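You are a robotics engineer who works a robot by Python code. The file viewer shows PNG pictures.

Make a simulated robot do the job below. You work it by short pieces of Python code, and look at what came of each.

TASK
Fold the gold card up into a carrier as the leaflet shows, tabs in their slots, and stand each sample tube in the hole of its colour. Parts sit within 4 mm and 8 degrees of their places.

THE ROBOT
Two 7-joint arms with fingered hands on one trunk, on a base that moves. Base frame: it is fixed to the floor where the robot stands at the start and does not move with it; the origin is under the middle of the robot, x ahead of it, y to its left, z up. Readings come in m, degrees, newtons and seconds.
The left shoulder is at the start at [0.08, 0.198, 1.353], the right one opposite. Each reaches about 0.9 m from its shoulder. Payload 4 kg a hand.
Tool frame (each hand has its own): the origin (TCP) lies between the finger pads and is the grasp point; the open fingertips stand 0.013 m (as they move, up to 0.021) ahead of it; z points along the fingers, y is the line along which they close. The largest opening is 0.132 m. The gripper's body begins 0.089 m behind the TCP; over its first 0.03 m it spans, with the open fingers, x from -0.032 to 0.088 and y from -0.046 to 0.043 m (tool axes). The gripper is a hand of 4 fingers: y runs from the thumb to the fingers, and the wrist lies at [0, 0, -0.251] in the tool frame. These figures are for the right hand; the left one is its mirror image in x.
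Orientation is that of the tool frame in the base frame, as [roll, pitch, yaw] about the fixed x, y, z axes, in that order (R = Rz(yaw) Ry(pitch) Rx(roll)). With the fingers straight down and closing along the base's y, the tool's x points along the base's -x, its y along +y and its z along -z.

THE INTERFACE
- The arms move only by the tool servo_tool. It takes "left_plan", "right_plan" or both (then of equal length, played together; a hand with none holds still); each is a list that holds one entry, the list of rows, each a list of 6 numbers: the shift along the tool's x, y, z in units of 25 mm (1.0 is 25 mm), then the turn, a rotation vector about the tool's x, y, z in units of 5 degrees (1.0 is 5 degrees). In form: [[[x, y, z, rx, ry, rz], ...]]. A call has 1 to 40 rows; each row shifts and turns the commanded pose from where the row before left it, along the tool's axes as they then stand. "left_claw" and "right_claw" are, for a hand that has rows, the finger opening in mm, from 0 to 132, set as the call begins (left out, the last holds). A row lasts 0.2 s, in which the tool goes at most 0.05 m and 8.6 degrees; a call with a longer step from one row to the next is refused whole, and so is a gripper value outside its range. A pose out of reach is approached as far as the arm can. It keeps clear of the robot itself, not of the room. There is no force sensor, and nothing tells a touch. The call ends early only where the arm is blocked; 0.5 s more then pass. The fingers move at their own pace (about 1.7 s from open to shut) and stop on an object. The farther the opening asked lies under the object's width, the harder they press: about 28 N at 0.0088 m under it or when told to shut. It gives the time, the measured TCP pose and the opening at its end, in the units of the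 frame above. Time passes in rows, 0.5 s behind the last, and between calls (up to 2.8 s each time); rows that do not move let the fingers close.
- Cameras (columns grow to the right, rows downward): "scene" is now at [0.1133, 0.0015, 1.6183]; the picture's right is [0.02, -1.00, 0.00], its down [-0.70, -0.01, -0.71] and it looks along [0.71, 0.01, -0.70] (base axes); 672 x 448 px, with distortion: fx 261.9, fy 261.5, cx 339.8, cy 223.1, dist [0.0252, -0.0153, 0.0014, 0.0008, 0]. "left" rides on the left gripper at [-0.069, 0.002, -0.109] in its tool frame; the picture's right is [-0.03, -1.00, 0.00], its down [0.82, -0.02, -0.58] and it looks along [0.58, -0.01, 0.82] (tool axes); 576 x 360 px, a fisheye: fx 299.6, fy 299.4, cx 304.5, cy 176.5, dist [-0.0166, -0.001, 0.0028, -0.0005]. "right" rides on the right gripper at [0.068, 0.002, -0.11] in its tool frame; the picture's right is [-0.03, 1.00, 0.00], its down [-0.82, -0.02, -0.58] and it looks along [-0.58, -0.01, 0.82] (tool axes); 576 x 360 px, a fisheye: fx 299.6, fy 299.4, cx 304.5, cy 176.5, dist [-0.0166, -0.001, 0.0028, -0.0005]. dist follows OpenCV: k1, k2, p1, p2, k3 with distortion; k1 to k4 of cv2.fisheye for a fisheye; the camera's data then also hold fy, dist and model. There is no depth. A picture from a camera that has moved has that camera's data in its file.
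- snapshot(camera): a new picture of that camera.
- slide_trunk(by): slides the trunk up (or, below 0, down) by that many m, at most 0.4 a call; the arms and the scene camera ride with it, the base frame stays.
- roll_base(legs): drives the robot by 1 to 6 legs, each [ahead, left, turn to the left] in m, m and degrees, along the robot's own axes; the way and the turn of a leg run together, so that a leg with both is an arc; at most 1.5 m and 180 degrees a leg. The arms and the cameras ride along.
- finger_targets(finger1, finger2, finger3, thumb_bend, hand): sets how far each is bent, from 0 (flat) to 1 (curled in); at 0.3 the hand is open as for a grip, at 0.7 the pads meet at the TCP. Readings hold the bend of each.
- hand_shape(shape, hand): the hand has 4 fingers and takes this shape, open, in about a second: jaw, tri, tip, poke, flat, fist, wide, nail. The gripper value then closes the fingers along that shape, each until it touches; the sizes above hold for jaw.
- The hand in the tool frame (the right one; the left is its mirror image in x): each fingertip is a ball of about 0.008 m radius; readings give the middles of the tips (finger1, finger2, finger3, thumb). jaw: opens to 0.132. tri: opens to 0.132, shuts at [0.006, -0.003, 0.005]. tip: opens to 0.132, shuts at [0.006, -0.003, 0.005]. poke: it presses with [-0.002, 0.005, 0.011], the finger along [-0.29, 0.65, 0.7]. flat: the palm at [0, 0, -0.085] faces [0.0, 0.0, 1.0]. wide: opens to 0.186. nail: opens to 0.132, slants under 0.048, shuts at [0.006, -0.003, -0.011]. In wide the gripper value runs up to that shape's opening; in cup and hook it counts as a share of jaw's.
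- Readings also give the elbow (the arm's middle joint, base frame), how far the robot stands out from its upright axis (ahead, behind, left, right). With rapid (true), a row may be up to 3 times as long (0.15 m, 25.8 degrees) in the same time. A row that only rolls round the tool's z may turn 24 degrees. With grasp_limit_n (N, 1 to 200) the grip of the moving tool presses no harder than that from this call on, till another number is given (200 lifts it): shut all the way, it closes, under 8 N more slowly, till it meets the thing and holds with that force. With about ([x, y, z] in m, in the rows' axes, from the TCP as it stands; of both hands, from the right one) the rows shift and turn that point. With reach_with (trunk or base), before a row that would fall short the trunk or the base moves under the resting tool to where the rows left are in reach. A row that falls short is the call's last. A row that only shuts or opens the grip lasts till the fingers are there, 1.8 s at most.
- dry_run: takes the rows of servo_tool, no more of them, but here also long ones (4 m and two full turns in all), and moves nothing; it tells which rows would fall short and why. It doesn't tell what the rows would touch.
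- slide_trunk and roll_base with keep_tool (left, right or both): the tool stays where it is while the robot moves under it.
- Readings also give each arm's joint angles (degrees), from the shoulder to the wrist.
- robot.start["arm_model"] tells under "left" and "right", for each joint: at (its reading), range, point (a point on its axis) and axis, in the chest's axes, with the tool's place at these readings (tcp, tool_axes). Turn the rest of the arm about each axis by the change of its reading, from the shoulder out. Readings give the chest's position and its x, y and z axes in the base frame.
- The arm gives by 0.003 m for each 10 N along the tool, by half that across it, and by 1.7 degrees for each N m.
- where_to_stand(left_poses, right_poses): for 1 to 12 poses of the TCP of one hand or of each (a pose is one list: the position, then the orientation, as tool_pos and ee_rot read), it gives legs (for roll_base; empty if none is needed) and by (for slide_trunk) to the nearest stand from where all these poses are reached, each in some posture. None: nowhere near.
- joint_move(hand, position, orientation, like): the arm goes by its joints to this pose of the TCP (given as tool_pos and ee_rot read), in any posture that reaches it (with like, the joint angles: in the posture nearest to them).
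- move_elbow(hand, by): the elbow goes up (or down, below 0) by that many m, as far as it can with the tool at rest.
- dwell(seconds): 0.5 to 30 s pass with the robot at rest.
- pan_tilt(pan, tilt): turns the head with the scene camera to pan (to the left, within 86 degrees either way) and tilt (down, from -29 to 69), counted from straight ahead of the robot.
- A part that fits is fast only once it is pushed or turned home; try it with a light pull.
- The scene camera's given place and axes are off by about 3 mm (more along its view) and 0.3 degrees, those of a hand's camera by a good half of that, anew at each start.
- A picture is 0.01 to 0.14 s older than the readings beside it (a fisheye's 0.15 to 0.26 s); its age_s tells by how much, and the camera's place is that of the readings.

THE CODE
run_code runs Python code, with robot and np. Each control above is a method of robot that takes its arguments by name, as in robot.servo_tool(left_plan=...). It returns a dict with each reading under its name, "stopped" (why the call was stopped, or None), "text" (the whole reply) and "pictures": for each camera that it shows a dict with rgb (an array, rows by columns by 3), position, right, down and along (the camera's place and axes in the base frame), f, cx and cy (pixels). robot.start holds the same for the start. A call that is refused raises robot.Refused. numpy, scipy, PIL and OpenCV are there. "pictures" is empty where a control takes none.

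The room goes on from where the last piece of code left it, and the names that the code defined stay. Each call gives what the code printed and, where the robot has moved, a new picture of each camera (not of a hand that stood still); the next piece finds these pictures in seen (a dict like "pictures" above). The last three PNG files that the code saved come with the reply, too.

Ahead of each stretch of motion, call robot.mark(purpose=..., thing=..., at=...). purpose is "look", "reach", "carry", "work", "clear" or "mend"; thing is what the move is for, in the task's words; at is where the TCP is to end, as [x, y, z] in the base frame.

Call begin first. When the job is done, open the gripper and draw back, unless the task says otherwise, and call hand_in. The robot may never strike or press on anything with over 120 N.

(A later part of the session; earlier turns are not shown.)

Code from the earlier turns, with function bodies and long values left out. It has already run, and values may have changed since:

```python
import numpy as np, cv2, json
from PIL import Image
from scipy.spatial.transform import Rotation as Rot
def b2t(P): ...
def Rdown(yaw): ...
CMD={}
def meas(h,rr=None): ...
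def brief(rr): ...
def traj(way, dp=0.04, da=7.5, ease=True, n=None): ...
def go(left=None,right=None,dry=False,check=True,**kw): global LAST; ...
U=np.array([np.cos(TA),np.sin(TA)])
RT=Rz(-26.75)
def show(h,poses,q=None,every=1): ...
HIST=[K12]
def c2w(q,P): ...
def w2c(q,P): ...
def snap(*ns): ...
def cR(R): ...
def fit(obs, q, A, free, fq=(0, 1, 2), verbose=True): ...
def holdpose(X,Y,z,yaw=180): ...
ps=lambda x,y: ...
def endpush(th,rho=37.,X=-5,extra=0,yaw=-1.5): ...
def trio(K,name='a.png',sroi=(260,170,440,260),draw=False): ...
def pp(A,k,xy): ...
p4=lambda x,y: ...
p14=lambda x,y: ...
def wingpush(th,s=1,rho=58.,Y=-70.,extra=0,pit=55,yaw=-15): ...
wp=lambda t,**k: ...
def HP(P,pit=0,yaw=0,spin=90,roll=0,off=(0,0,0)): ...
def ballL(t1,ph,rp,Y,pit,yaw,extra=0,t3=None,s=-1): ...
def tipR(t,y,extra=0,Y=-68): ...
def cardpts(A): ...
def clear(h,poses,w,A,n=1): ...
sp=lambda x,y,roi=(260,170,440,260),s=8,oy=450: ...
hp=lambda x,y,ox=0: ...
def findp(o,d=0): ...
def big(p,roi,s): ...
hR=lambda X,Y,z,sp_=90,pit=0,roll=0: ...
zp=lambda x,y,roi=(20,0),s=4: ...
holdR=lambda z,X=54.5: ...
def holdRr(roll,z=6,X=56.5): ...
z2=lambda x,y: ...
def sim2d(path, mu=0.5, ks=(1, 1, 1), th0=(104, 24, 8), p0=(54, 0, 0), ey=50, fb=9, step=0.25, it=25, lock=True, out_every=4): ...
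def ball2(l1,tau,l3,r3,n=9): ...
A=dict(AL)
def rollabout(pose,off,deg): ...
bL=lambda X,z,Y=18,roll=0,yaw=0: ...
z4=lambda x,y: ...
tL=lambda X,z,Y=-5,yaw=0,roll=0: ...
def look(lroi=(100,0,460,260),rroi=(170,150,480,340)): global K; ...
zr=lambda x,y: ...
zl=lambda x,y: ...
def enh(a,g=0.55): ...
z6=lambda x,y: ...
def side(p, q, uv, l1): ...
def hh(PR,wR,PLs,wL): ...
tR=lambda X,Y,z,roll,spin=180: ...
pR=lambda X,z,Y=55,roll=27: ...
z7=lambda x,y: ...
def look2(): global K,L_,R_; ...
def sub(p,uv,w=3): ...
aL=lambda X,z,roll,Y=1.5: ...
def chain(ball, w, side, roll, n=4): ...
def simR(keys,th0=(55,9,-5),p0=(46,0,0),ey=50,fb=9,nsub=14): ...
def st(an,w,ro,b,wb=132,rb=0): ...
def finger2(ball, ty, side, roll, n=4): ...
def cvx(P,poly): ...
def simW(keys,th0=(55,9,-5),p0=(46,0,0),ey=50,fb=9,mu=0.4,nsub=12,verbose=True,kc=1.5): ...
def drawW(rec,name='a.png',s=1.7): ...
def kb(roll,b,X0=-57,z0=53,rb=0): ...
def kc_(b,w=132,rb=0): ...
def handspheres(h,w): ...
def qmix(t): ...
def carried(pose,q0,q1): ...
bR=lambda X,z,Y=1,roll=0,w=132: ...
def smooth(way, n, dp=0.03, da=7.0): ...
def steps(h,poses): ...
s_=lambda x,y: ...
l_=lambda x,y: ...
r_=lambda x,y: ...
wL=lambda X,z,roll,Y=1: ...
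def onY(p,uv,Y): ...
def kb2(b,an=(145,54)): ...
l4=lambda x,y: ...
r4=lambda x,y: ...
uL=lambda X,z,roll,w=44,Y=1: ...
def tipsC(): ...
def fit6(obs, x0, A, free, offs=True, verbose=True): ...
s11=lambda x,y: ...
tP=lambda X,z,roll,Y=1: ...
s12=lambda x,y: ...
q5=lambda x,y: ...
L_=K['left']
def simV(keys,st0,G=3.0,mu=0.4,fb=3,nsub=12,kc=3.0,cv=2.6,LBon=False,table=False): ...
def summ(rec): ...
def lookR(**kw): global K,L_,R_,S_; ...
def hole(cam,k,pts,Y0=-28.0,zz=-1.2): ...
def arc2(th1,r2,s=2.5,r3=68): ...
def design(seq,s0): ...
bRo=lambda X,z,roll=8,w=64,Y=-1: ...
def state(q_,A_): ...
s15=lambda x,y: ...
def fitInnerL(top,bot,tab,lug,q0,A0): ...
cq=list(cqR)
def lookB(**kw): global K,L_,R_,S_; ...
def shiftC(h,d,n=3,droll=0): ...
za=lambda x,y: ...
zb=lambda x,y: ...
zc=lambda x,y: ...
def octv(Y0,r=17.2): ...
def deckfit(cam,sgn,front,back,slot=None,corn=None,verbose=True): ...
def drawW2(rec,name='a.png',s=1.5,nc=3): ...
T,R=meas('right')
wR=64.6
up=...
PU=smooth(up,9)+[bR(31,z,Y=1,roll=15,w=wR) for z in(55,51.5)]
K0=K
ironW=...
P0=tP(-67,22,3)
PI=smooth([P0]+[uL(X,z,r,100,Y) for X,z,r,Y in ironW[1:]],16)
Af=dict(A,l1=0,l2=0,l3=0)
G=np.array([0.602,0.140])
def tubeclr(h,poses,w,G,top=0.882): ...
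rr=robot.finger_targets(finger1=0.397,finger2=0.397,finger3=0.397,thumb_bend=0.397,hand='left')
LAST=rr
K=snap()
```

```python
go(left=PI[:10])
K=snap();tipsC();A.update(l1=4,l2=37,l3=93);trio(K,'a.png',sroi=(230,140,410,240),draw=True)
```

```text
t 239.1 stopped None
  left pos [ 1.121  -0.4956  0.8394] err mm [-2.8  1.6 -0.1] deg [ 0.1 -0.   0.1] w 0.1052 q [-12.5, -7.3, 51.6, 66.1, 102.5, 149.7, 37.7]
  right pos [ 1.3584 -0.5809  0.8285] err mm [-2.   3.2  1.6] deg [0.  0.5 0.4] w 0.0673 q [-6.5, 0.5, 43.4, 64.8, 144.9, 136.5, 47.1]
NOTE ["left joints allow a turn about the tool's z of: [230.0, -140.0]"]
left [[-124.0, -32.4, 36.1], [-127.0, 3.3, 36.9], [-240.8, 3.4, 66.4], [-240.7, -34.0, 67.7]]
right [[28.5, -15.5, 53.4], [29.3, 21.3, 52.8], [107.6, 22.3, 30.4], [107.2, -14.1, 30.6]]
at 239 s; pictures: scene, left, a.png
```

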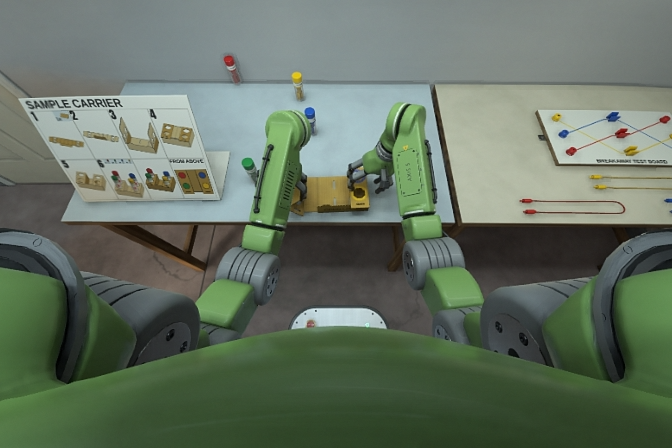

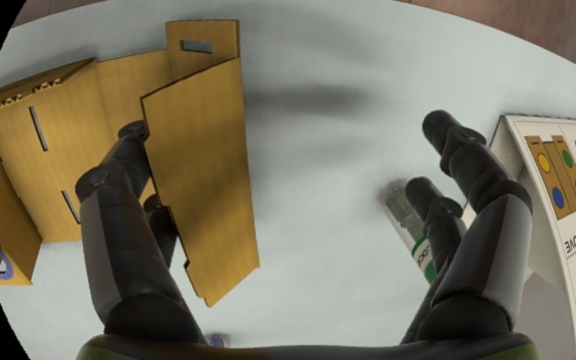

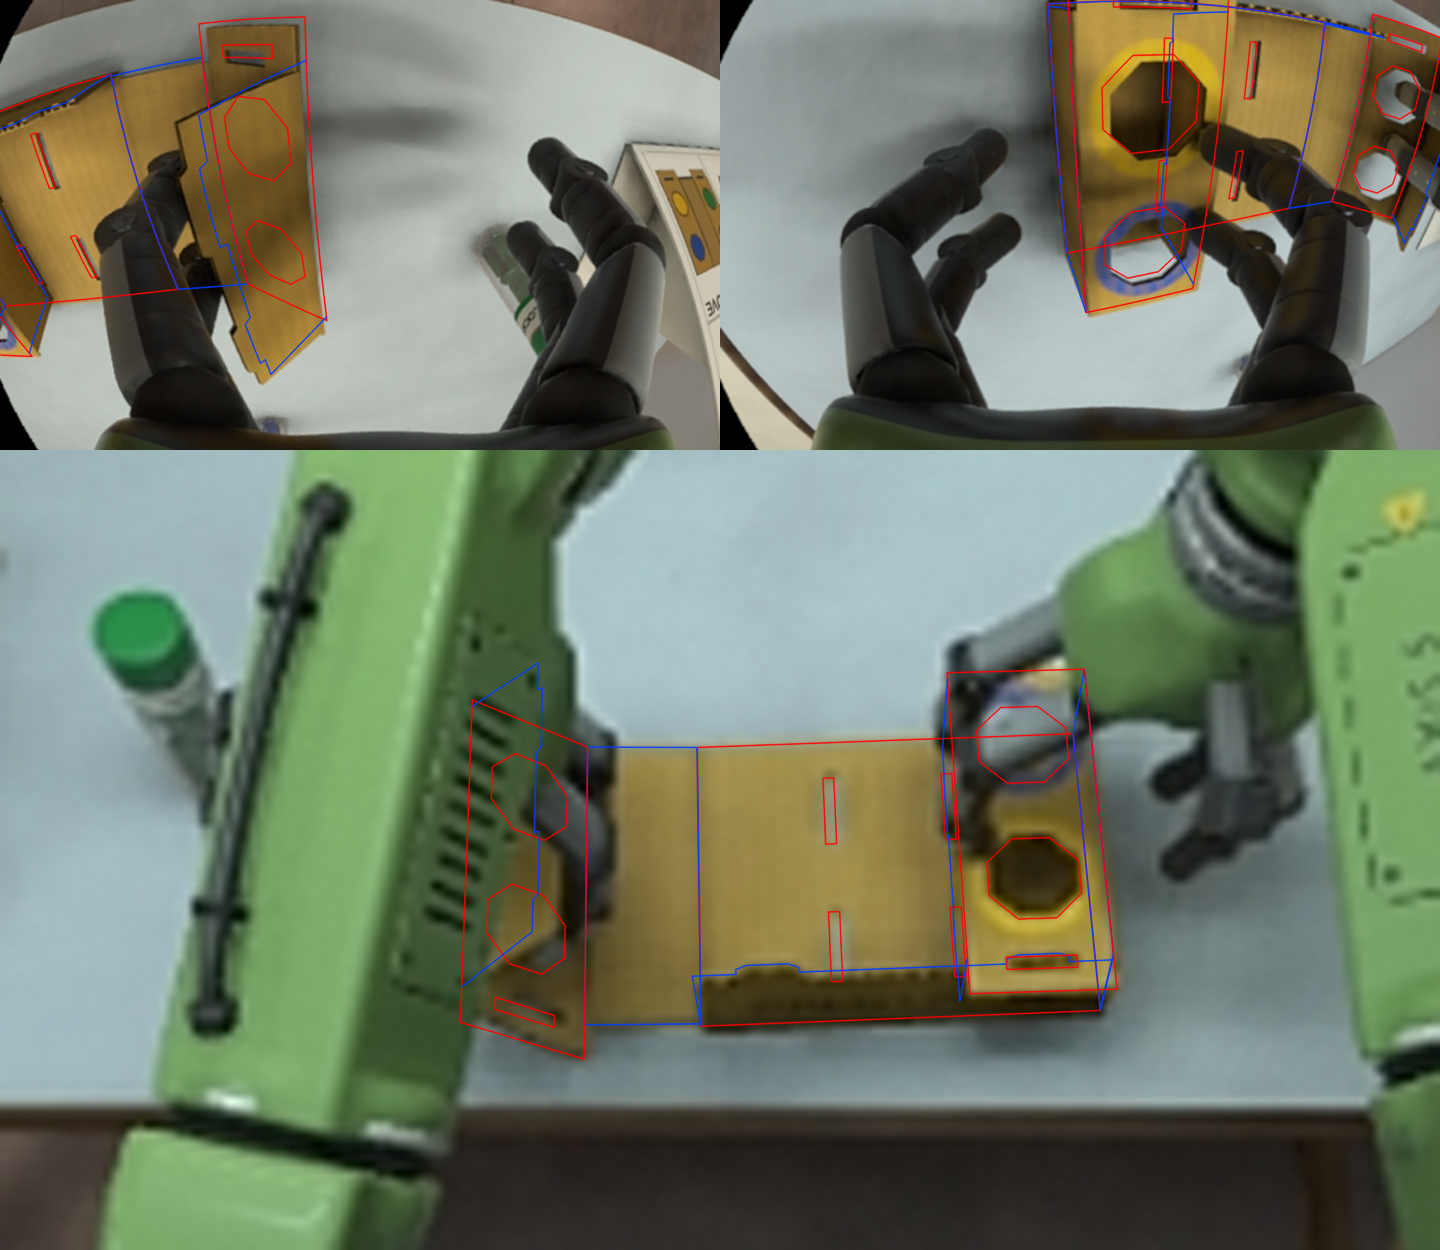

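```python
go(left=PI[10:])
K=snap();tipsC();A.update(l1=0,l2=0,l3=28);trio(K,'a.png',sroi=(230,140,410,240),draw=True)
```

```text
t 240.8 stopped None
  left pos [ 1.0495 -0.4692  0.8248] err mm [-2.6 -0.1 -1.5] deg [-0.1 -0.3 -0.1] w 0.1019 q [-2.1, -10.0, 49.0, 71.0, 108.0, 142.9, 33.1]
  right pos [ 1.3588 -0.5803  0.8284] err mm [-1.6  3.8  1.5] deg [0.1 0.4 0.3] w 0.0693 q [-6.7, 0.4, 43.3, 65.0, 144.9, 136.2, 47.5]
NOTE ["left joints allow a turn about the tool's z of: [230.0, -160.0]"]
left [[-204.0, -37.1, 22.6], [-204.1, -1.9, 21.4], [-316.9, -1.0, 51.4], [-316.9, -38.4, 52.9]]
right [[26.0, -13.6, 53.7], [26.7, 20.8, 55.0], [107.8, 22.9, 30.4], [107.3, -13.5, 30.5]]
at 241 s; pictures: scene, left, a.png
```

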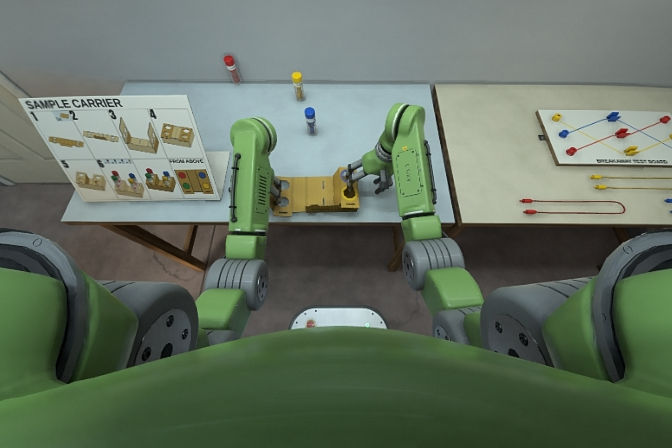

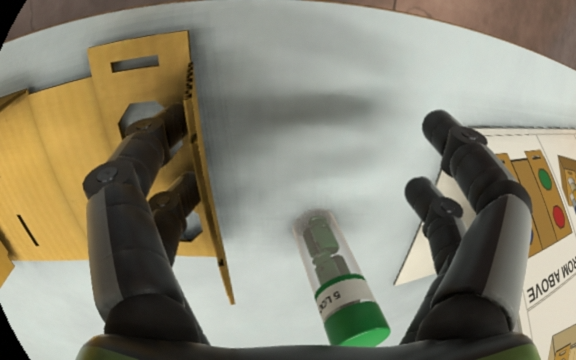

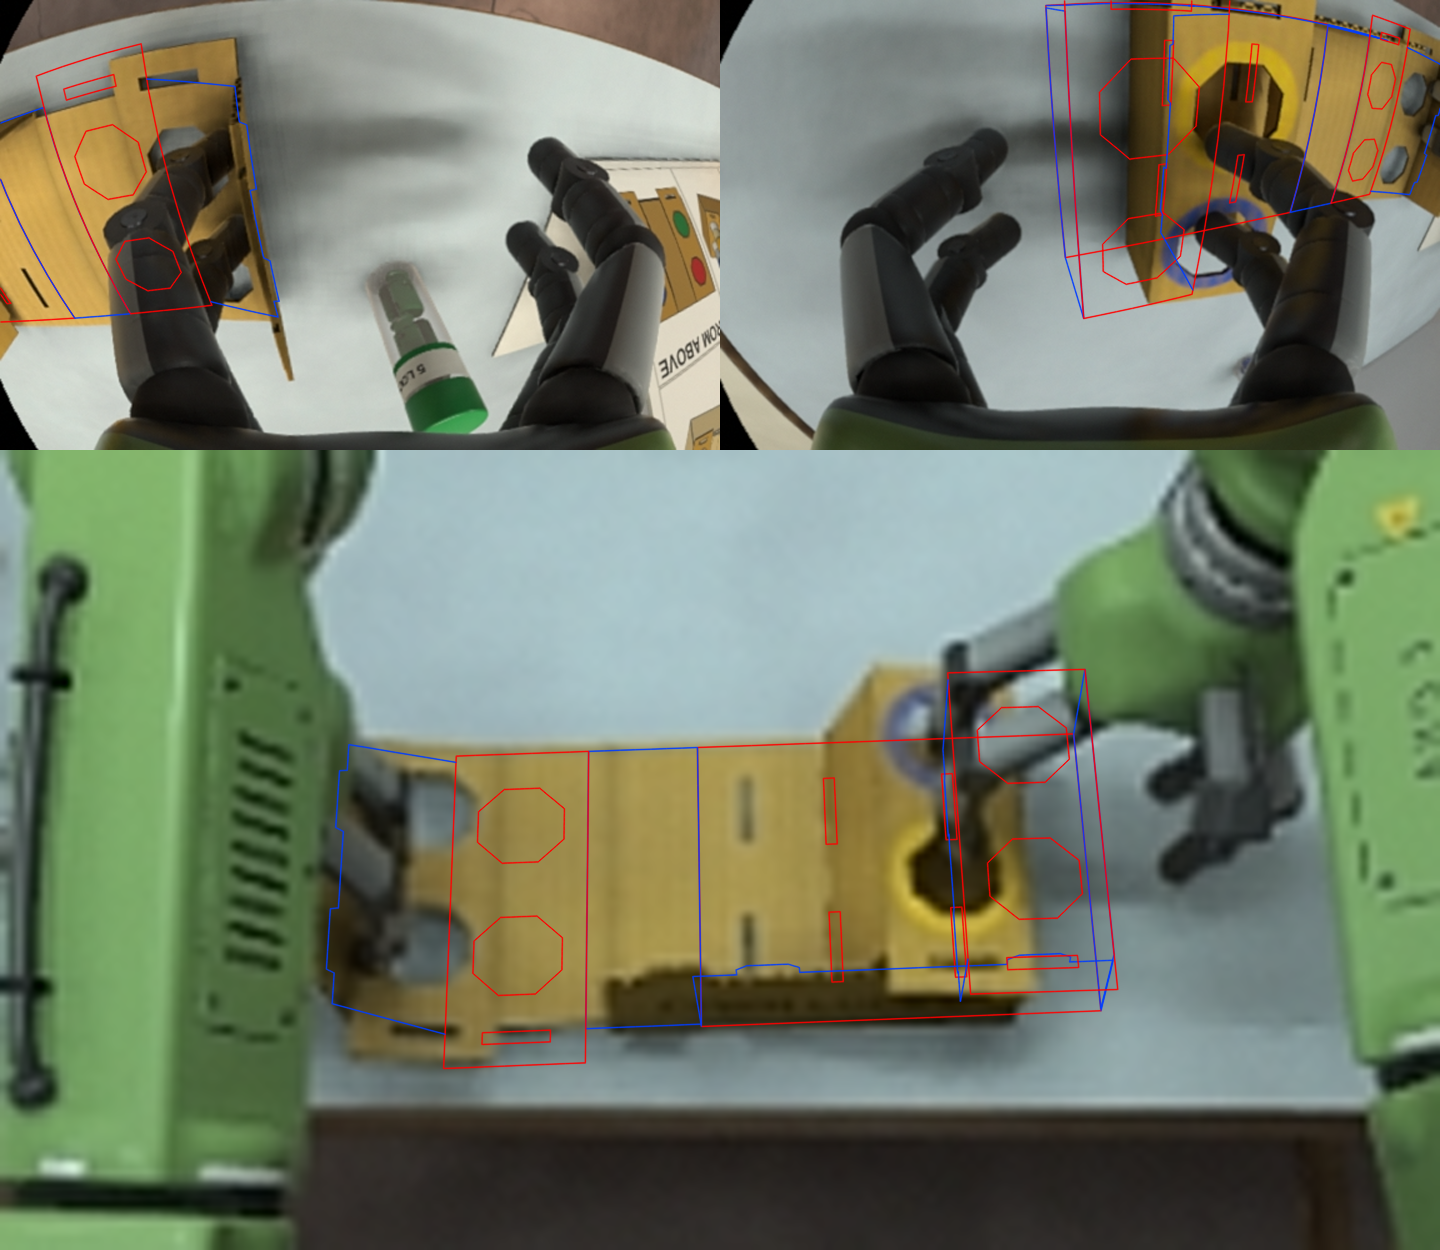

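```python
L_=K['left'];R_=K['right'];S_=K['scene']
Image.fromarray(enh(big(R_,(290,0,576,260),5),.7)).save('a.png')
Image.fromarray(enh(big(L_,(0,0,400,360),3.5),.7)).save('b.png')
Image.fromarray(enh(big(S_,(260,160,380,225),13),.8)).save('c.png')
```

```text
at 241 s; pictures: a.png, b.png, c.png
```

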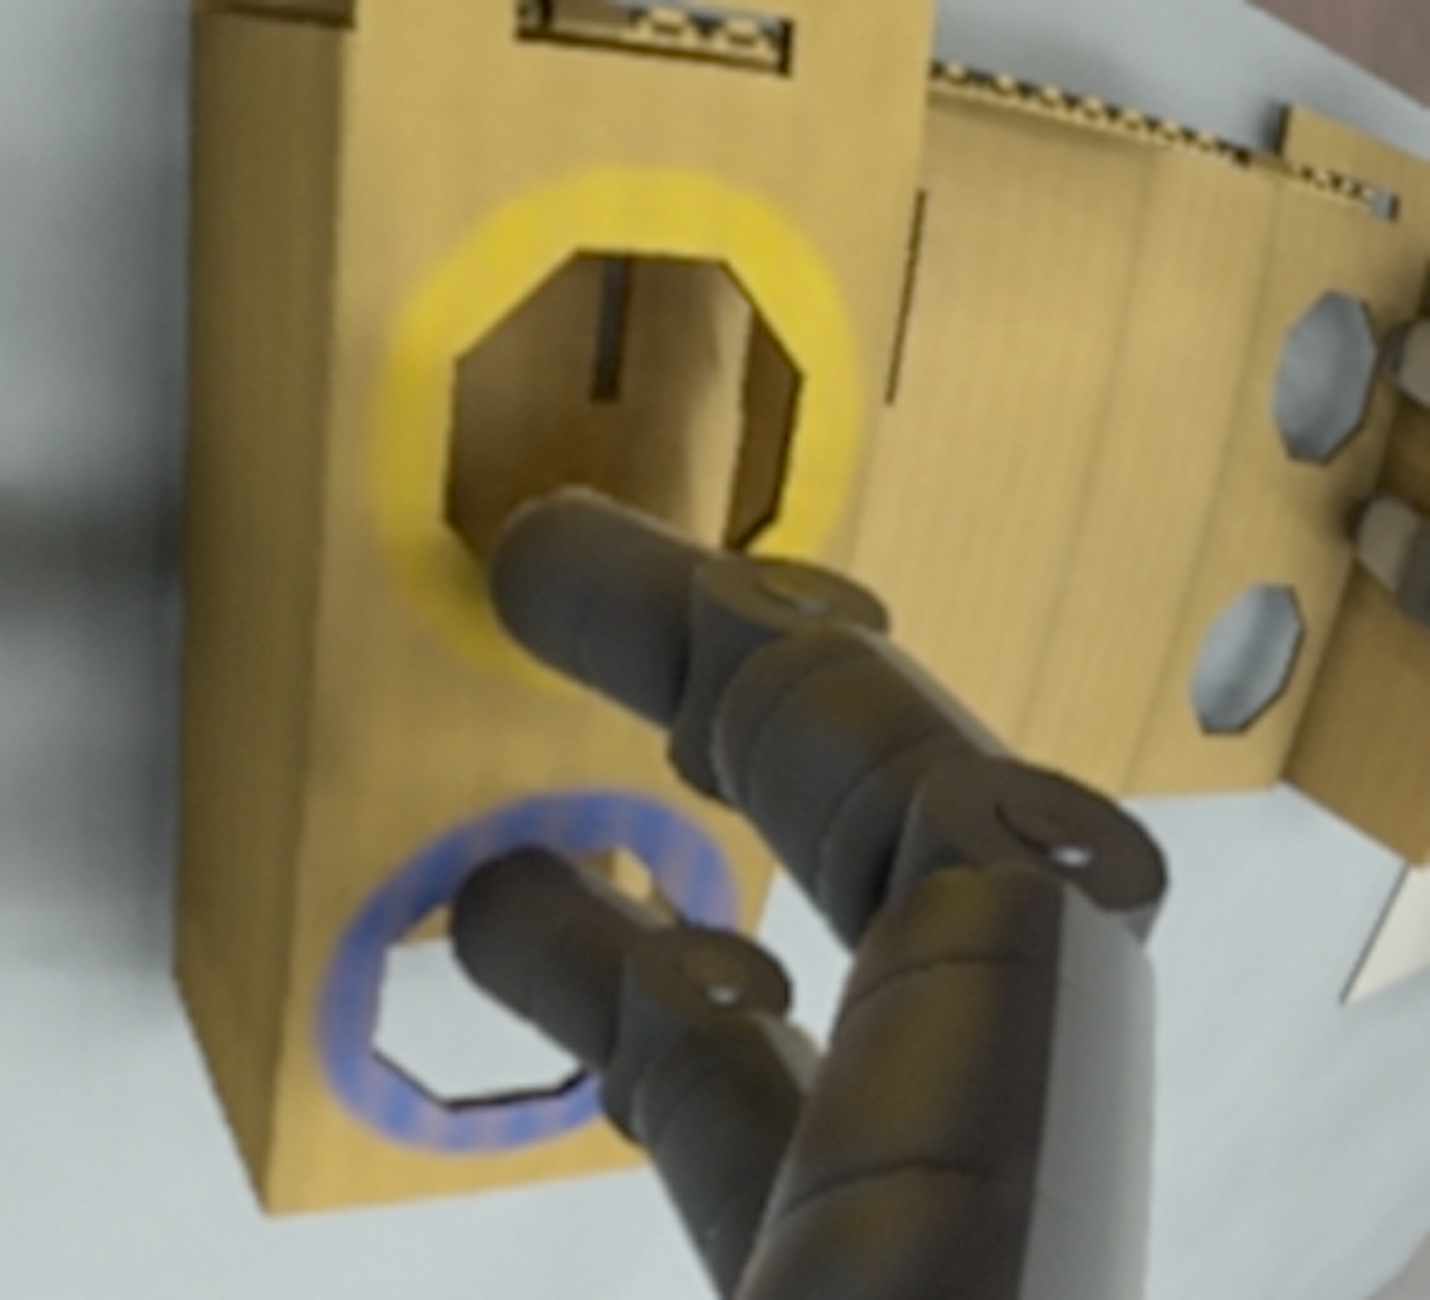

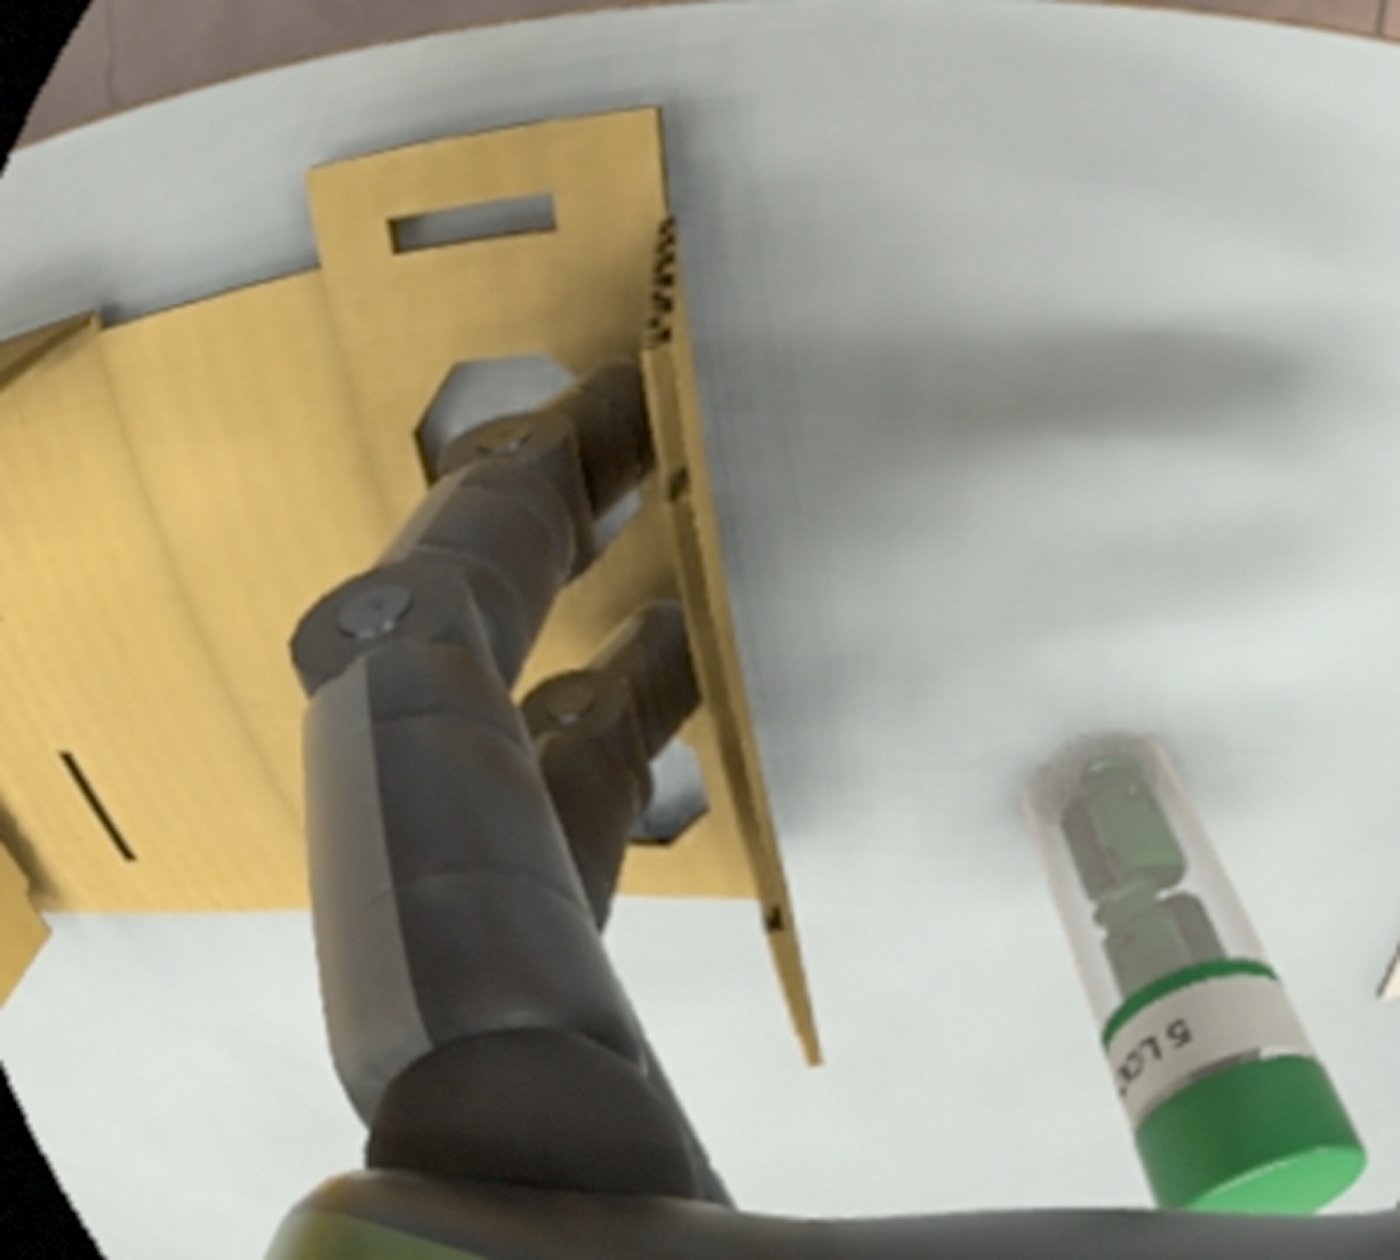

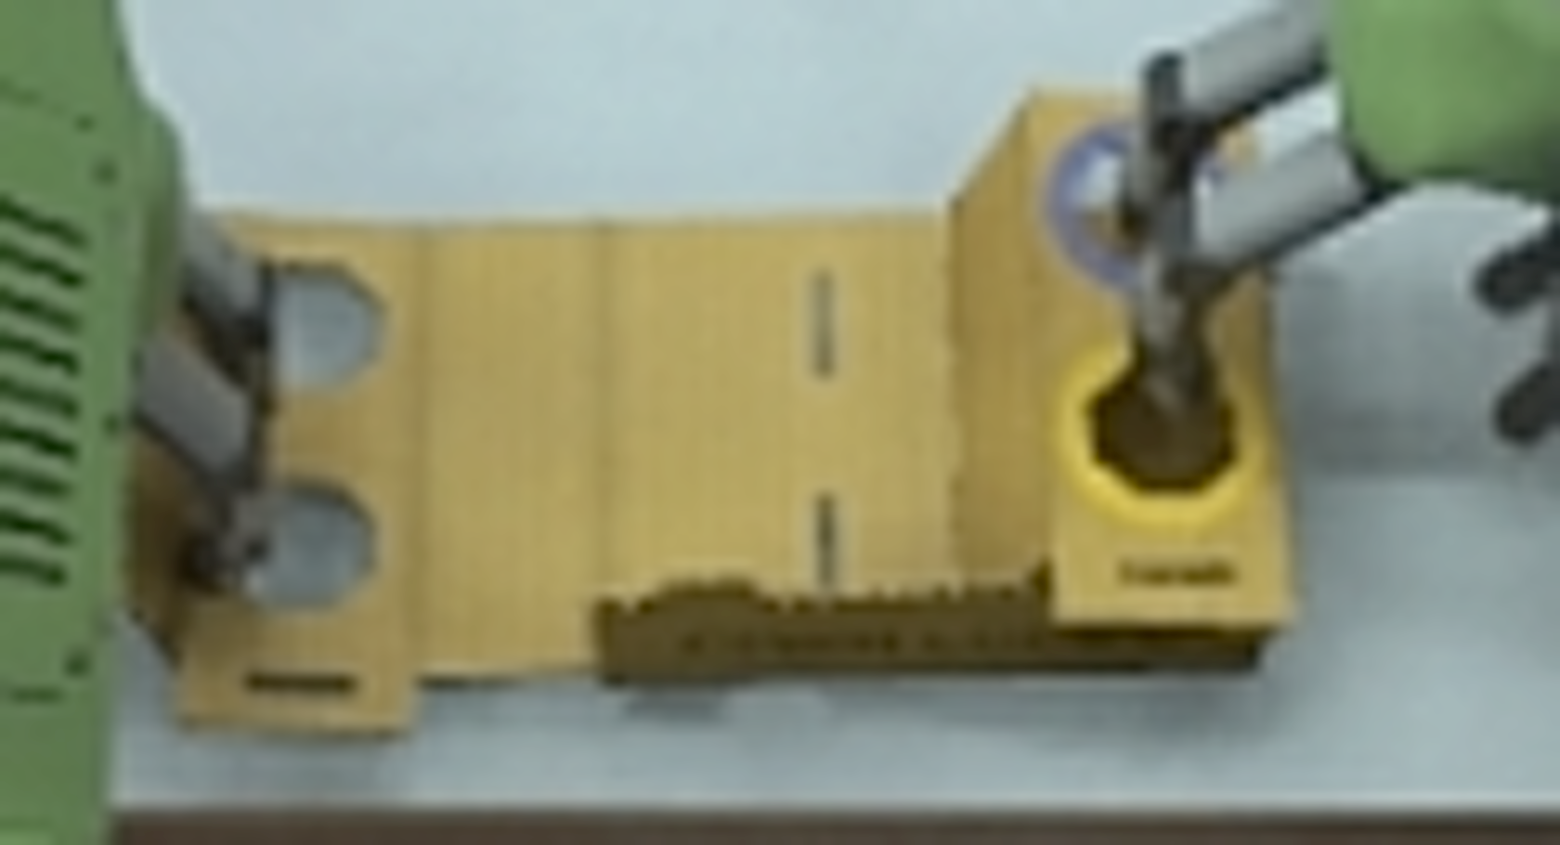

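```python
ra=lambda x,y:zp(x,y,(290,0),5);lb=lambda x,y:zp(x,y,(0,0),3.5);sc=lambda x,y:zp(x,y,(260,160),13)
V={'fo':(-7.1,-17.2),'fi':(7.1,-17.2),'if':(17.2,-7.1),'ib':(17.2,7.1),'bi':(7.1,17.2),'bo':(-7.1,17.2),'ob':(-17.2,7.1),'of':(-17.2,-7.1)}
def hl(cam,k,Y0,d,f,zz=-1.4): return [(cam,k,(26.7+V[n][0],Y0+V[n][1],zz),f(*xy)) for n,xy in d.items()]
oR=[(R_,'base',(26.2,-15.5,1.4),ra(590,400)),(R_,'base',(21.8,-15.5,1.4),ra(620,400)),(R_,'base',(-26.2,-15.5,1.4),ra(893,403)),(R_,'base',(-26.2,-46.5,1.4),ra(927,190)),
 (R_,'r1',(0,63.5,-1.4),ra(175,975)),(R_,'r2',(0,63.5,-1.4),ra(268,1215)),(R_,'l2',(0,63.5,1.4),ra(1122,797)),(R_,'l2',(52.5,63.5,1.4),ra(1283,783)),(R_,'l2',(0,-77,1.4),ra(1290,105))]
oR+=hl(R_,'r2',-28.3,dict(fo=(580,250),fi=(725,260),ib=(783,520),of=(457,367),ob=(445,520),**{'if':(803,375)}),ra)
A.update(r1=89,r2=87,r3=60,l1=2,l2=8,l3=70)
qR,AR=fit(oR,[0.836,0.094,2,0.7825],A,['r1','r2','l1','l2'])
oL=[(L_,'base',(-77,-62.5,1.4),lb(103,330)),(L_,'l2',(0,-77,1.4),lb(310,168)),(L_,'l2',(53.7,-77,1.4),lb(660,107)),(L_,'l1',(44.3,-62.5,1.4),lb(320,267)),
 (L_,'base',(-26.2,15.5,1.4),lb(70,753)),(L_,'base',(-26.2,46.5,1.4),lb(137,858)),(L_,'l2',(52.5,63.5,1.4),lb(762,900)),(L_,'l3',(43.5,60,0),lb(817,1063)),(L_,'l3',(43.5,-60,0),lb(657,350))]
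qL,AL=fit(oL,qR,AR,['l1','l2','l3'])
cq=qR;tipsC()
A.update(AR);A['l3']=AL['l3']+AL['l1']+AL['l2']-AR['l1']-AR['l2']
trio(K,'a.png',sroi=(230,140,410,240),draw=True)
print(w2c(qL,meas('left')[0]+np.array(LAST['left_fingertips'])@meas('left')[1].T).round(1))
for a in (AL,): print([pp(a,k,xy)[0,[0,2]].round(1) for k,xy in(('l1',(44.3,0)),('l2',(53.7,0)),('l3',(46.5,0)))])
```

```text
Traceback (most recent call last):
  File "code65", line 10, in rs
    q2,A2=un(x);return np.concatenate([proj(p,c2w(q2,pp(A2,k,xy)))[0]-uv for p,k,xy,uv in obs])
                                              ~~~^^^^^^^^^^^^^^^^
  File "code61", line 26, in c2w
    return tb(q[0],q[1],q[3] if len(q)>3 else 0.783)+P@(RT@Rz(q[2])).T
           ~~^^^^^^^^^^^^^^^^^^^^^^^^^^^^^^^^^^^^^^^
  File "code18", line 2, in tb
    def tb(u,v,z): return np.r_[t2b(u,v),z]
                                ~~~^^^^^
  File "code6", line 4, in t2b
    def t2b(u,v): return TO+u*U+v*V
                                ~^~
TypeError: unsupported operand type(s) for *: 'float' and 'dict'
at 241 s; pictures: none, as the robot has not moved
```

```python
OV=dict(V);V=RT[:2,1].copy();print(U,V,RT)
def hl(cam,k,Y0,d,f,zz=-1.4): return [(cam,k,(26.7+OV[n][0],Y0+OV[n][1],zz),f(*xy)) for n,xy in d.items()]
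qR,AR=fit(oR,[0.836,0.094,2,0.7825],A,['r1','r2','l1','l2'])
oL=[(L_,'base',(-77,-62.5,1.4),lb(103,330)),(L_,'l2',(0,-77,1.4),lb(310,168)),(L_,'l2',(53.7,-77,1.4),lb(660,107)),(L_,'l1',(44.3,-62.5,1.4),lb(320,267)),
 (L_,'base',(-26.2,15.5,1.4),lb(70,753)),(L_,'base',(-26.2,46.5,1.4),lb(137,858)),(L_,'l2',(52.5,63.5,1.4),lb(762,900)),(L_,'l3',(43.5,60,0),lb(817,1063)),(L_,'l3',(43.5,-60,0),lb(657,350))]
qL,AL=fit(oL,qR,AR,['l1','l2','l3'])
cq=qR;tipsC()
A.update(AR);A['l3']=AL['l3']+AL['l1']+AL['l2']-AR['l1']-AR['l2']
trio(K,'a.png',sroi=(230,140,410,240),draw=True)
print(w2c(qL,meas('left')[0]+np.array(LAST['left_fingertips'])@meas('left')[1].T).round(1))
for a in (AL,): print([pp(a,k,xy)[0,[0,2]].round(1) for k,xy in(('l1',(44.3,0)),('l2',(53.7,0)),('l3',(46.5,0)))])
```

```text
[ 0.893  -0.4501] [0.4501 0.893 ] [[ 0.893   0.4501  0.    ]
 [-0.4501  0.893  -0.    ]
 [-0.      0.      1.    ]]
[0.8357 0.0913 3.0794 0.7825] {'e': 89.0, 'r1': 83.5, 'r2': 86.6, 'r3': 60.0, 'l1': 4.9, 'l2': 6.4, 'l3': 70.0} res [[0.5, 1.1], [0.1, 1.0], [-2.0, 0.0], [-2.6, 1.2], [2.0, 0.4], [2.1, -0.1], [0.2, -0.3], [-1.0, 1.2], [0.3, -0.9], [-0.5, -0.4], [0.1, -0.1], [-0.2, -0.0], [-0.3, -1.5], [-0.4, -0.5], [0.6, 0.2]]
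[0.8338 0.0943 2.4232 0.7825] {'e': 89.0, 'r1': 83.5, 'r2': 86.6, 'r3': 60.0, 'l1': 0.9, 'l2': 10.3, 'l3': 75.0} res [[-0.3, -0.6], [-1.2, 0.8], [-1.9, 1.3], [1.3, -0.1], [0.7, -2.3], [0.5, -1.5], [2.7, -2.5], [-0.8, 0.5], [0.4, -0.1]]
left [[-166.8, -35.8, 22.6], [-166.7, -0.6, 21.4], [-279.5, 0.4, 51.4], [-279.6, -37.0, 52.9]]
right [[63.4, -12.8, 53.7], [64.0, 21.6, 55.0], [145.2, 23.6, 30.4], [144.6, -12.8, 30.5]]
[[-164.6  -40.9   22.6]
 [-165.    -5.7   21.4]
 [-277.7   -5.9   51.4]
 [-277.4  -43.3   52.9]]
[array([-121.3,    0.7]), array([-174. ,   11.1]), array([-177. ,   57.5])]
at 241 s; pictures: a.png
```

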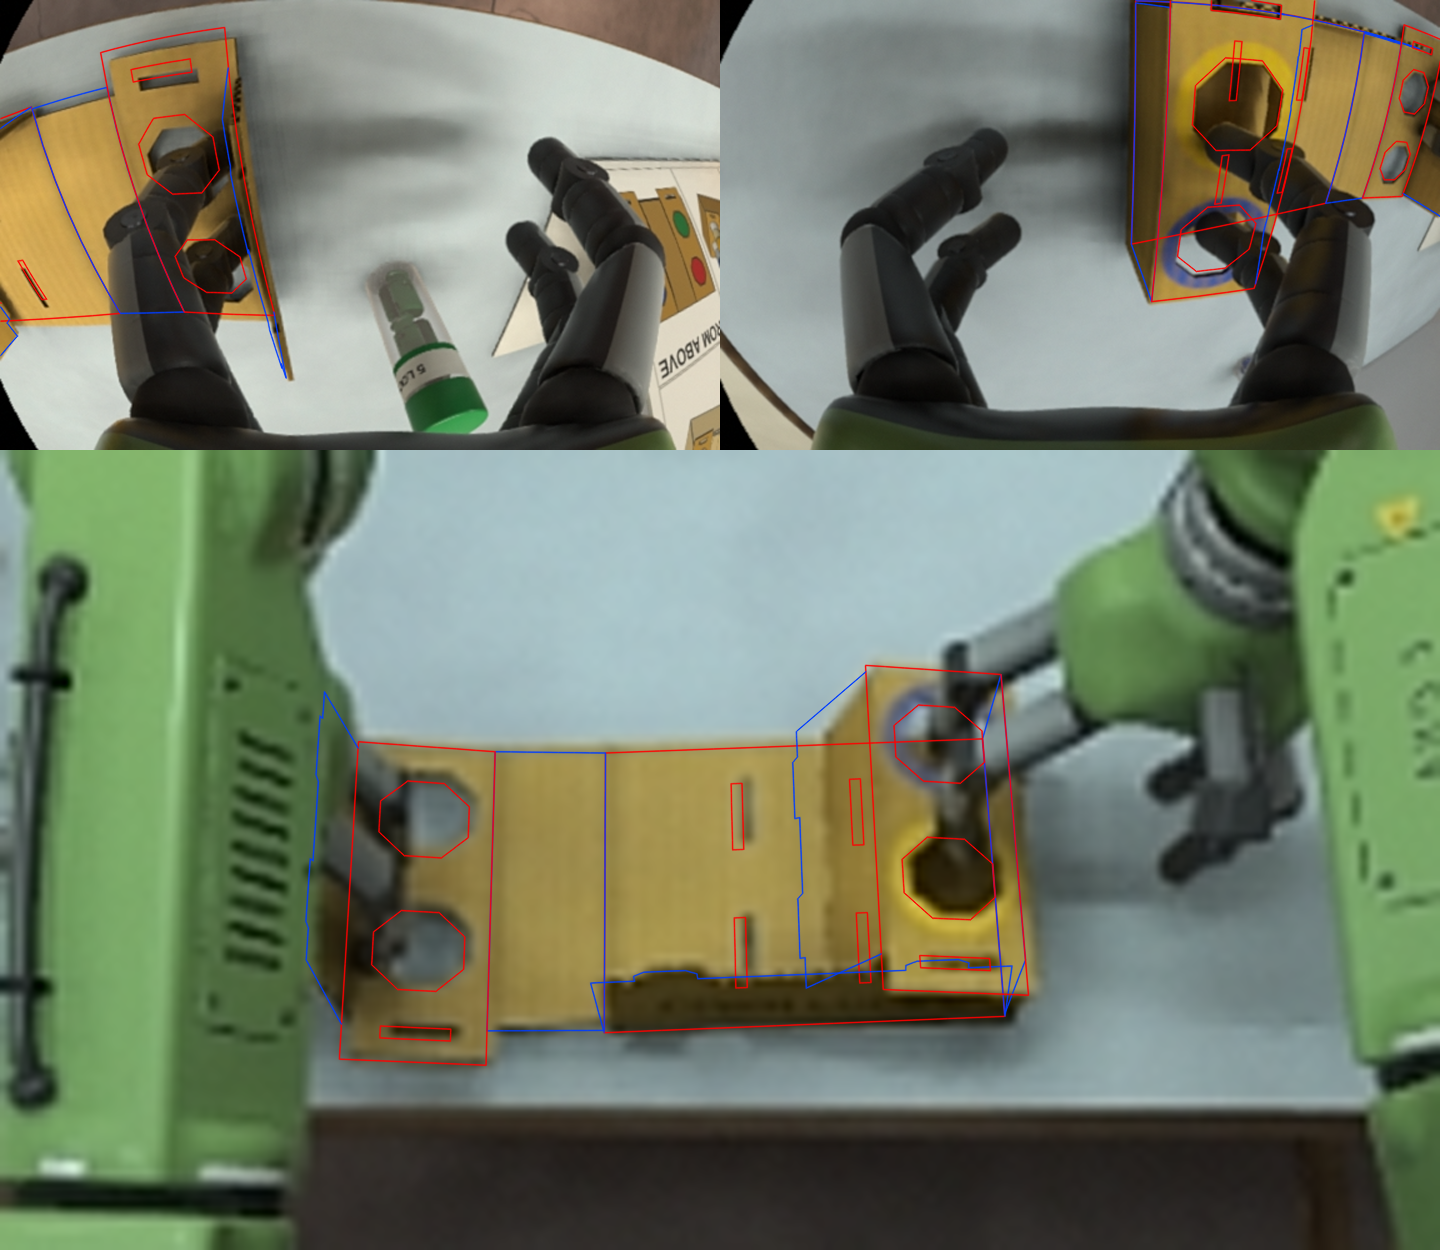

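```python
st1=((2,9,75),(29.3,30,111.5),(104,95,141))
cands={'a':[(165,22),(150,30),(138,42),(138,52),(152,50),(163,43),(175,41),(187,37),(197,30),(203,22)],
       'b':[(165,22),(155,33),(148,46),(157,48),(166,42),(177,40),(188,36),(197,30),(203,22)],
       'c':[(165,22),(162,35),(160,48),(168,44),(178,40),(188,36),(197,30),(203,22)]}
for nm,pth in cands.items():
  for mu in (0.5,1.0):
    print(nm,mu);stX,rec=simV([kc_(b,100,-15) for b in pth],st1,mu=mu,nsub=8);summ(rec);print(stX[1]*.87)
```

```text
a 0.5
  b [150.  30.] th [10. 13. 88.] hinge [170.  28.] tip [154.  72.] [(6, 2, 46, 0.4)]
  b [138.  42.] th [18. 14. 87.] hinge [165.  43.] tip [142.  83.] [(6, 2, 46, 0.7)]
  b [138.  52.] th [18. 14. 86.] hinge [165.  42.] tip [143.  84.] [(5, 2, 46, 0.8)]
  b [152.  50.] th [14. 11. 81.] hinge [169.  33.] tip [157.  77.] [(4, 2, 44, 1.1)]
  b [163.  43.] th [10.  7. 72.] hinge [172.  24.] tip [172.  71.] [(0, 2, 18, 2.8)]
  b [175.  41.] th [ 5.  5. 58.] hinge [174.  14.] tip [191.  57.] [(0, 2, 25, 2.2)]
  b [187.  37.] th [-0.  2. 54.] hinge [175.   2.] tip [201.  41.] [(0, 2, 35, 1.6)]
  b [197.  30.] th [-0. -0. 40.] hinge [175.  -0.] tip [211.  30.] [(0, 2, 36, 1.7)]
  b [203.  22.] th [-0. -0. 24.] hinge [175.  -0.] tip [218.  18.] [(0, 2, 34, 2.0)]
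[25.4731 25.4502 45.9466]
a 1.0
  b [150.  30.] th [ 8. 13. 90.] hinge [171.  26.] tip [154.  69.] [(6, 2, 46, 0.3)]
  b [138.  42.] th [17. 14. 89.] hinge [165.  41.] tip [142.  81.] [(6, 2, 46, 0.5)]
  b [138.  52.] th [20. 14. 83.] hinge [163.  45.] tip [142.  86.] [(5, 2, 46, 0.9)]
  b [152.  50.] th [17. 12. 73.] hinge [166.  39.] tip [156.  84.] [(5, 2, 44, 1.1)]
  b [163.  43.] th [15.  6. 58.] hinge [170.  31.] tip [179.  77.] [(0, 2, 10, 6.0)]
  b [175.  41.] th [11.  4. 38.] hinge [172.  22.] tip [200.  60.] [(0, 2, 16, 2.9)]
  b [187.  37.] th [ 4.  4. 39.] hinge [174.  10.] tip [206.  44.] [(0, 2, 28, 1.8)]
  b [197.  30.] th [-0.  1. 38.] hinge [175.   0.] tip [211.  30.] [(0, 2, 35, 1.7)]
  b [203.  22.] th [-0. -0. 23.] hinge [175.  -0.] tip [218.  18.] [(0, 2, 34, 2.0)]
[25.4762 25.4626 45.9206]
b 0.5
  b [155.  33.] th [10. 10. 85.] hinge [171.  26.] tip [159.  71.] [(6, 2, 46, 0.6)]
  b [148.  46.] th [16. 11. 82.] hinge [167.  37.] tip [152.  81.] [(5, 2, 45, 1.0)]
  b [157.  48.] th [16. 10. 72.] hinge [168.  35.] tip [162.  82.] [(0, 2, 13, 1.0), (5, 2, 44, 0.8)]
  b [166.  42.] th [12.  6. 60.] hinge [172.  25.] tip [181.  71.] [(0, 2, 15, 3.6)]
  b [177.  40.] th [ 4.  5. 58.] hinge [174.  11.] tip [193.  54.] [(0, 2, 27, 2.0)]
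  b [188.  36.] th [-0.  2. 54.] hinge [175.   1.] tip [202.  40.] [(0, 2, 35, 1.6)]
  b [197.  30.] th [-0. -0. 40.] hinge [175.  -0.] tip [211.  30.] [(0, 2, 36, 1.7)]
  b [203.  22.] th [-0. -0. 24.] hinge [175.  -0.] tip [218.  18.] [(0, 2, 34, 2.0)]
[25.4729 25.4502 45.9466]
b 1.0
  b [155.  33.] th [10. 10. 85.] hinge [171.  26.] tip [159.  71.] [(6, 2, 46, 0.6)]
  b [148.  46.] th [18. 11. 79.] hinge [166.  39.] tip [152.  84.] [(6, 2, 46, 0.8)]
  b [157.  48.] th [17. 10. 70.] hinge [167.  37.] tip [162.  83.] [(0, 2, 12, 2.7)]
  b [166.  42.] th [16.  4. 42.] hinge [170.  31.] tip [192.  72.] [(0, 2, 8, 8.2)]
  b [177.  40.] th [ 9.  4. 39.] hinge [173.  20.] tip [201.  57.] [(0, 2, 18, 2.5)]
  b [188.  36.] th [ 3.  4. 39.] hinge [175.   9.] tip [207.  42.] [(0, 2, 28, 1.9)]
  b [197.  30.] th [-0.  0. 39.] hinge [175.   0.] tip [211.  30.] [(0, 2, 35, 1.7)]
  b [203.  22.] th [-0. -0. 23.] hinge [175.  -0.] tip [218.  18.] [(0, 2, 34, 2.0)]
[25.4764 25.4626 45.9206]
c 0.5
  b [162.  35.] th [10.  8. 77.] hinge [172.  23.] tip [168.  70.] [(0, 2, 12, 3.9)]
  b [160.  48.] th [17.  7. 63.] hinge [168.  35.] tip [170.  81.] [(0, 2, 12, 4.2)]
  b [168.  44.] th [10.  6. 60.] hinge [172.  23.] tip [183.  68.] [(0, 2, 19, 2.7)]
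  b [178.  40.] th [ 4.  4. 58.] hinge [174.  10.] tip [194.  52.] [(0, 2, 28, 1.9)]
  b [188.  36.] th [-0.  2. 54.] hinge [175.   1.] tip [202.  40.] [(0, 2, 35, 1.6)]
  b [197.  30.] th [-0. -0. 40.] hinge [175.  -0.] tip [211.  30.] [(0, 2, 36, 1.7)]
  b [203.  22.] th [-0. -0. 24.] hinge [175.  -0.] tip [218.  18.] [(0, 2, 34, 2.0)]
[25.4729 25.4502 45.9466]
c 1.0
  b [162.  35.] th [10.  8. 77.] hinge [172.  24.] tip [168.  70.] [(0, 2, 12, 4.0)]
  b [160.  48.] th [18.  7. 59.] hinge [168.  36.] tip [172.  83.] [(0, 2, 10, 5.3)]
  b [168.  44.] th [15.  5. 41.] hinge [170.  30.] tip [193.  70.] [(0, 2, 11, 5.2)]
  b [178.  40.] th [ 8.  4. 41.] hinge [173.  18.] tip [201.  56.] [(0, 2, 20, 2.6)]
  b [188.  36.] th [ 3.  3. 41.] hinge [175.   8.] tip [206.  42.] [(0, 2, 29, 2.0)]
  b [197.  30.] th [-0.  1. 39.] hinge [175.   0.] tip [211.  30.] [(0, 2, 35, 1.8)]
  b [203.  22.] th [-0. -0. 23.] hinge [175.  -0.] tip [218.  18.] [(0, 2, 34, 2.0)]
[25.4763 25.4626 45.9206]
at 241 s; pictures: none, as the robot has not moved
```

```python
cands={'d':[(165,22),(148,30),(125,45),(115,64),(132,68),(150,60),(165,48),(177,41),(188,36),(197,30),(203,22)],
       'e':[(165,22),(148,30),(130,45),(125,62),(140,62),(155,53),(166,43),(177,37),(188,33),(197,28),(203,22)],
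       'f':[(165,22),(148,30),(132,45),(130,58),(145,54),(157,44),(166,35),(177,33),(188,32),(197,28),(203,22)]}
for nm,pth in cands.items():
  for mu in (0.4,1.0):
    print(nm,mu);stX,rec=simV([kc_(b,100,-15) for b in pth],st1,mu=mu,nsub=8);summ(rec[1:]);print(stX[1]*.87)
```

```text
d 0.4
  b [125.  45.] th [21. 20. 90.] hinge [159.  50.] tip [129.  86.] [(6, 2, 46, 0.2)]
  b [115.  64.] th [22. 23. 94.] hinge [156.  55.] tip [121.  85.] [(4, 2, 46, 0.0)]
  b [132.  68.] th [18. 16. 88.] hinge [163.  44.] tip [138.  84.] [(2, 2, 46, 0.6), (3, 2, 46, 0.1)]
  b [150.  60.] th [13. 11. 83.] hinge [170.  31.] tip [157.  76.] [(2, 2, 44, 1.0)]
  b [165.  48.] th [ 7.  7. 75.] hinge [173.  17.] tip [175.  64.] [(0, 2, 30, 1.6)]
  b [177.  41.] th [ 3.  4. 61.] hinge [174.   9.] tip [191.  53.] [(0, 2, 30, 1.8)]
  b [188.  36.] th [-0.  0. 56.] hinge [175.   0.] tip [201.  39.] [(0, 2, 36, 1.5)]
  b [197.  30.] th [-0. -0. 40.] hinge [175.  -0.] tip [211.  30.] [(0, 2, 36, 1.7)]
  b [203.  22.] th [-0. -0. 24.] hinge [175.  -0.] tip [218.  18.] [(0, 2, 34, 2.0)]
[25.4727 25.4478 45.9516]
d 1.0
  b [125.  45.] th [21. 19. 92.] hinge [160.  50.] tip [129.  85.] [(6, 2, 46, 0.3)]
  b [115.  64.] th [23. 23. 93.] hinge [155.  56.] tip [121.  86.] [(4, 2, 46, 0.0)]
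  b [132.  68.] th [22. 16. 83.] hinge [161.  49.] tip [138.  89.] [(3, 2, 46, 0.9)]
  b [150.  60.] th [15. 11. 78.] hinge [168.  36.] tip [156.  81.] [(3, 2, 45, 1.1)]
  b [165.  48.] th [10.  7. 69.] hinge [172.  23.] tip [176.  69.] [(0, 2, 24, 2.2)]
  b [177.  41.] th [ 9.  5. 43.] hinge [173.  19.] tip [199.  58.] [(0, 2, 20, 3.2)]
  b [188.  36.] th [ 3.  3. 41.] hinge [175.   8.] tip [206.  42.] [(0, 2, 29, 2.1)]
  b [197.  30.] th [-0.  1. 39.] hinge [175.   0.] tip [211.  30.] [(0, 2, 35, 1.8)]
  b [203.  22.] th [-0. -0. 23.] hinge [175.  -0.] tip [218.  18.] [(0, 2, 34, 2.0)]
[25.4763 25.4626 45.9206]
e 0.4
  b [130.  45.] th [19. 18. 89.] hinge [162.  47.] tip [134.  85.] [(6, 2, 46, 0.3)]
  b [125.  62.] th [20. 19. 91.] hinge [160.  49.] tip [131.  84.] [(4, 2, 46, 0.2)]
  b [140.  62.] th [17. 14. 84.] hinge [165.  41.] tip [146.  83.] [(3, 2, 46, 0.9)]
  b [155.  53.] th [12. 10. 80.] hinge [170.  29.] tip [161.  74.] [(3, 2, 44, 1.1)]
  b [166.  43.] th [ 7.  6. 72.] hinge [173.  18.] tip [177.  64.] [(0, 2, 24, 2.1)]
  b [177.  37.] th [ 2.  4. 61.] hinge [175.   8.] tip [192.  51.] [(0, 2, 28, 1.9)]
  b [188.  33.] th [-0.  0. 54.] hinge [175.  -0.] tip [203.  37.] [(0, 2, 34, 1.7)]
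  b [197.  28.] th [-0. -0. 37.] hinge [175.  -0.] tip [212.  28.] [(0, 2, 34, 1.8)]
  b [203.  22.] th [-0. -0. 24.] hinge [175.  -0.] tip [218.  18.] [(0, 2, 34, 2.0)]
[25.4719 25.448  45.9501]
e 1.0
  b [130.  45.] th [20. 16. 90.] hinge [162.  47.] tip [134.  85.] [(6, 2, 46, 0.4)]
  b [125.  62.] th [21. 18. 90.] hinge [160.  50.] tip [131.  86.] [(4, 2, 46, 0.3)]
  b [140.  62.] th [18. 14. 83.] hinge [165.  42.] tip [146.  84.] [(4, 2, 46, 0.8)]
  b [155.  53.] th [12. 10. 79.] hinge [170.  30.] tip [161.  75.] [(3, 2, 43, 0.8), (4, 2, 46, 0.2)]
  b [166.  43.] th [ 8.  6. 71.] hinge [173.  19.] tip [177.  65.] [(0, 2, 23, 2.2)]
  b [177.  37.] th [ 7.  5. 44.] hinge [174.  16.] tip [200.  54.] [(0, 2, 19, 3.4)]
  b [188.  33.] th [ 2.  3. 40.] hinge [175.   7.] tip [207.  40.] [(0, 2, 28, 2.1)]
  b [197.  28.] th [-0.  0. 37.] hinge [175.  -0.] tip [212.  28.] [(0, 2, 34, 1.9)]
  b [203.  22.] th [-0. -0. 23.] hinge [175.  -0.] tip [218.  18.] [(0, 2, 34, 2.0)]
[25.4766 25.4627 45.9185]
f 0.4
  b [132.  45.] th [19. 17. 89.] hinge [163.  46.] tip [136.  84.] [(6, 2, 46, 0.3)]
  b [130.  58.] th [19. 17. 90.] hinge [162.  46.] tip [135.  83.] [(4, 2, 46, 0.5)]
  b [145.  54.] th [15. 13. 84.] hinge [168.  36.] tip [150.  79.] [(4, 2, 46, 0.9)]
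  b [157.  44.] th [ 9.  9. 83.] hinge [172.  24.] tip [162.  69.] [(4, 2, 46, 0.9)]
  b [166.  35.] th [ 5.  6. 76.] hinge [174.  14.] tip [176.  60.] [(0, 2, 20, 2.4)]
  b [177.  33.] th [ 1.  4. 61.] hinge [175.   6.] tip [194.  48.] [(0, 2, 25, 2.1)]
  b [188.  32.] th [-0.  0. 53.] hinge [175.  -0.] tip [203.  37.] [(0, 2, 33, 1.7)]
  b [197.  28.] th [-0. -0. 37.] hinge [175.  -0.] tip [212.  28.] [(0, 2, 34, 1.8)]
  b [203.  22.] th [-0. -0. 24.] hinge [175.  -0.] tip [218.  18.] [(0, 2, 34, 2.0)]
[25.4723 25.448  45.9501]
f 1.0
  b [132.  45.] th [20. 15. 89.] hinge [163.  46.] tip [136.  84.] [(6, 2, 46, 0.5)]
  b [130.  58.] th [23. 16. 84.] hinge [160.  51.] tip [135.  90.] [(5, 2, 46, 0.8)]
  b [145.  54.] th [18. 13. 78.] hinge [165.  42.] tip [150.  86.] [(5, 2, 46, 0.9)]
  b [157.  44.] th [12. 10. 78.] hinge [170.  30.] tip [162.  76.] [(5, 2, 46, 1.0)]
  b [166.  35.] th [ 9.  5. 66.] hinge [173.  21.] tip [180.  66.] [(0, 2, 13, 4.1)]
  b [177.  33.] th [ 7.  3. 39.] hinge [174.  15.] tip [204.  51.] [(0, 2, 15, 3.7)]
  b [188.  32.] th [ 2.  3. 39.] hinge [175.   7.] tip [208.  39.] [(0, 2, 27, 2.0)]
  b [197.  28.] th [-0.  0. 37.] hinge [175.  -0.] tip [212.  28.] [(0, 2, 34, 1.9)]
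  b [203.  22.] th [-0. -0. 23.] hinge [175.  -0.] tip [218.  18.] [(0, 2, 34, 2.0)]
[25.4757 25.4626 45.9185]
at 241 s; pictures: none, as the robot has not moved
```

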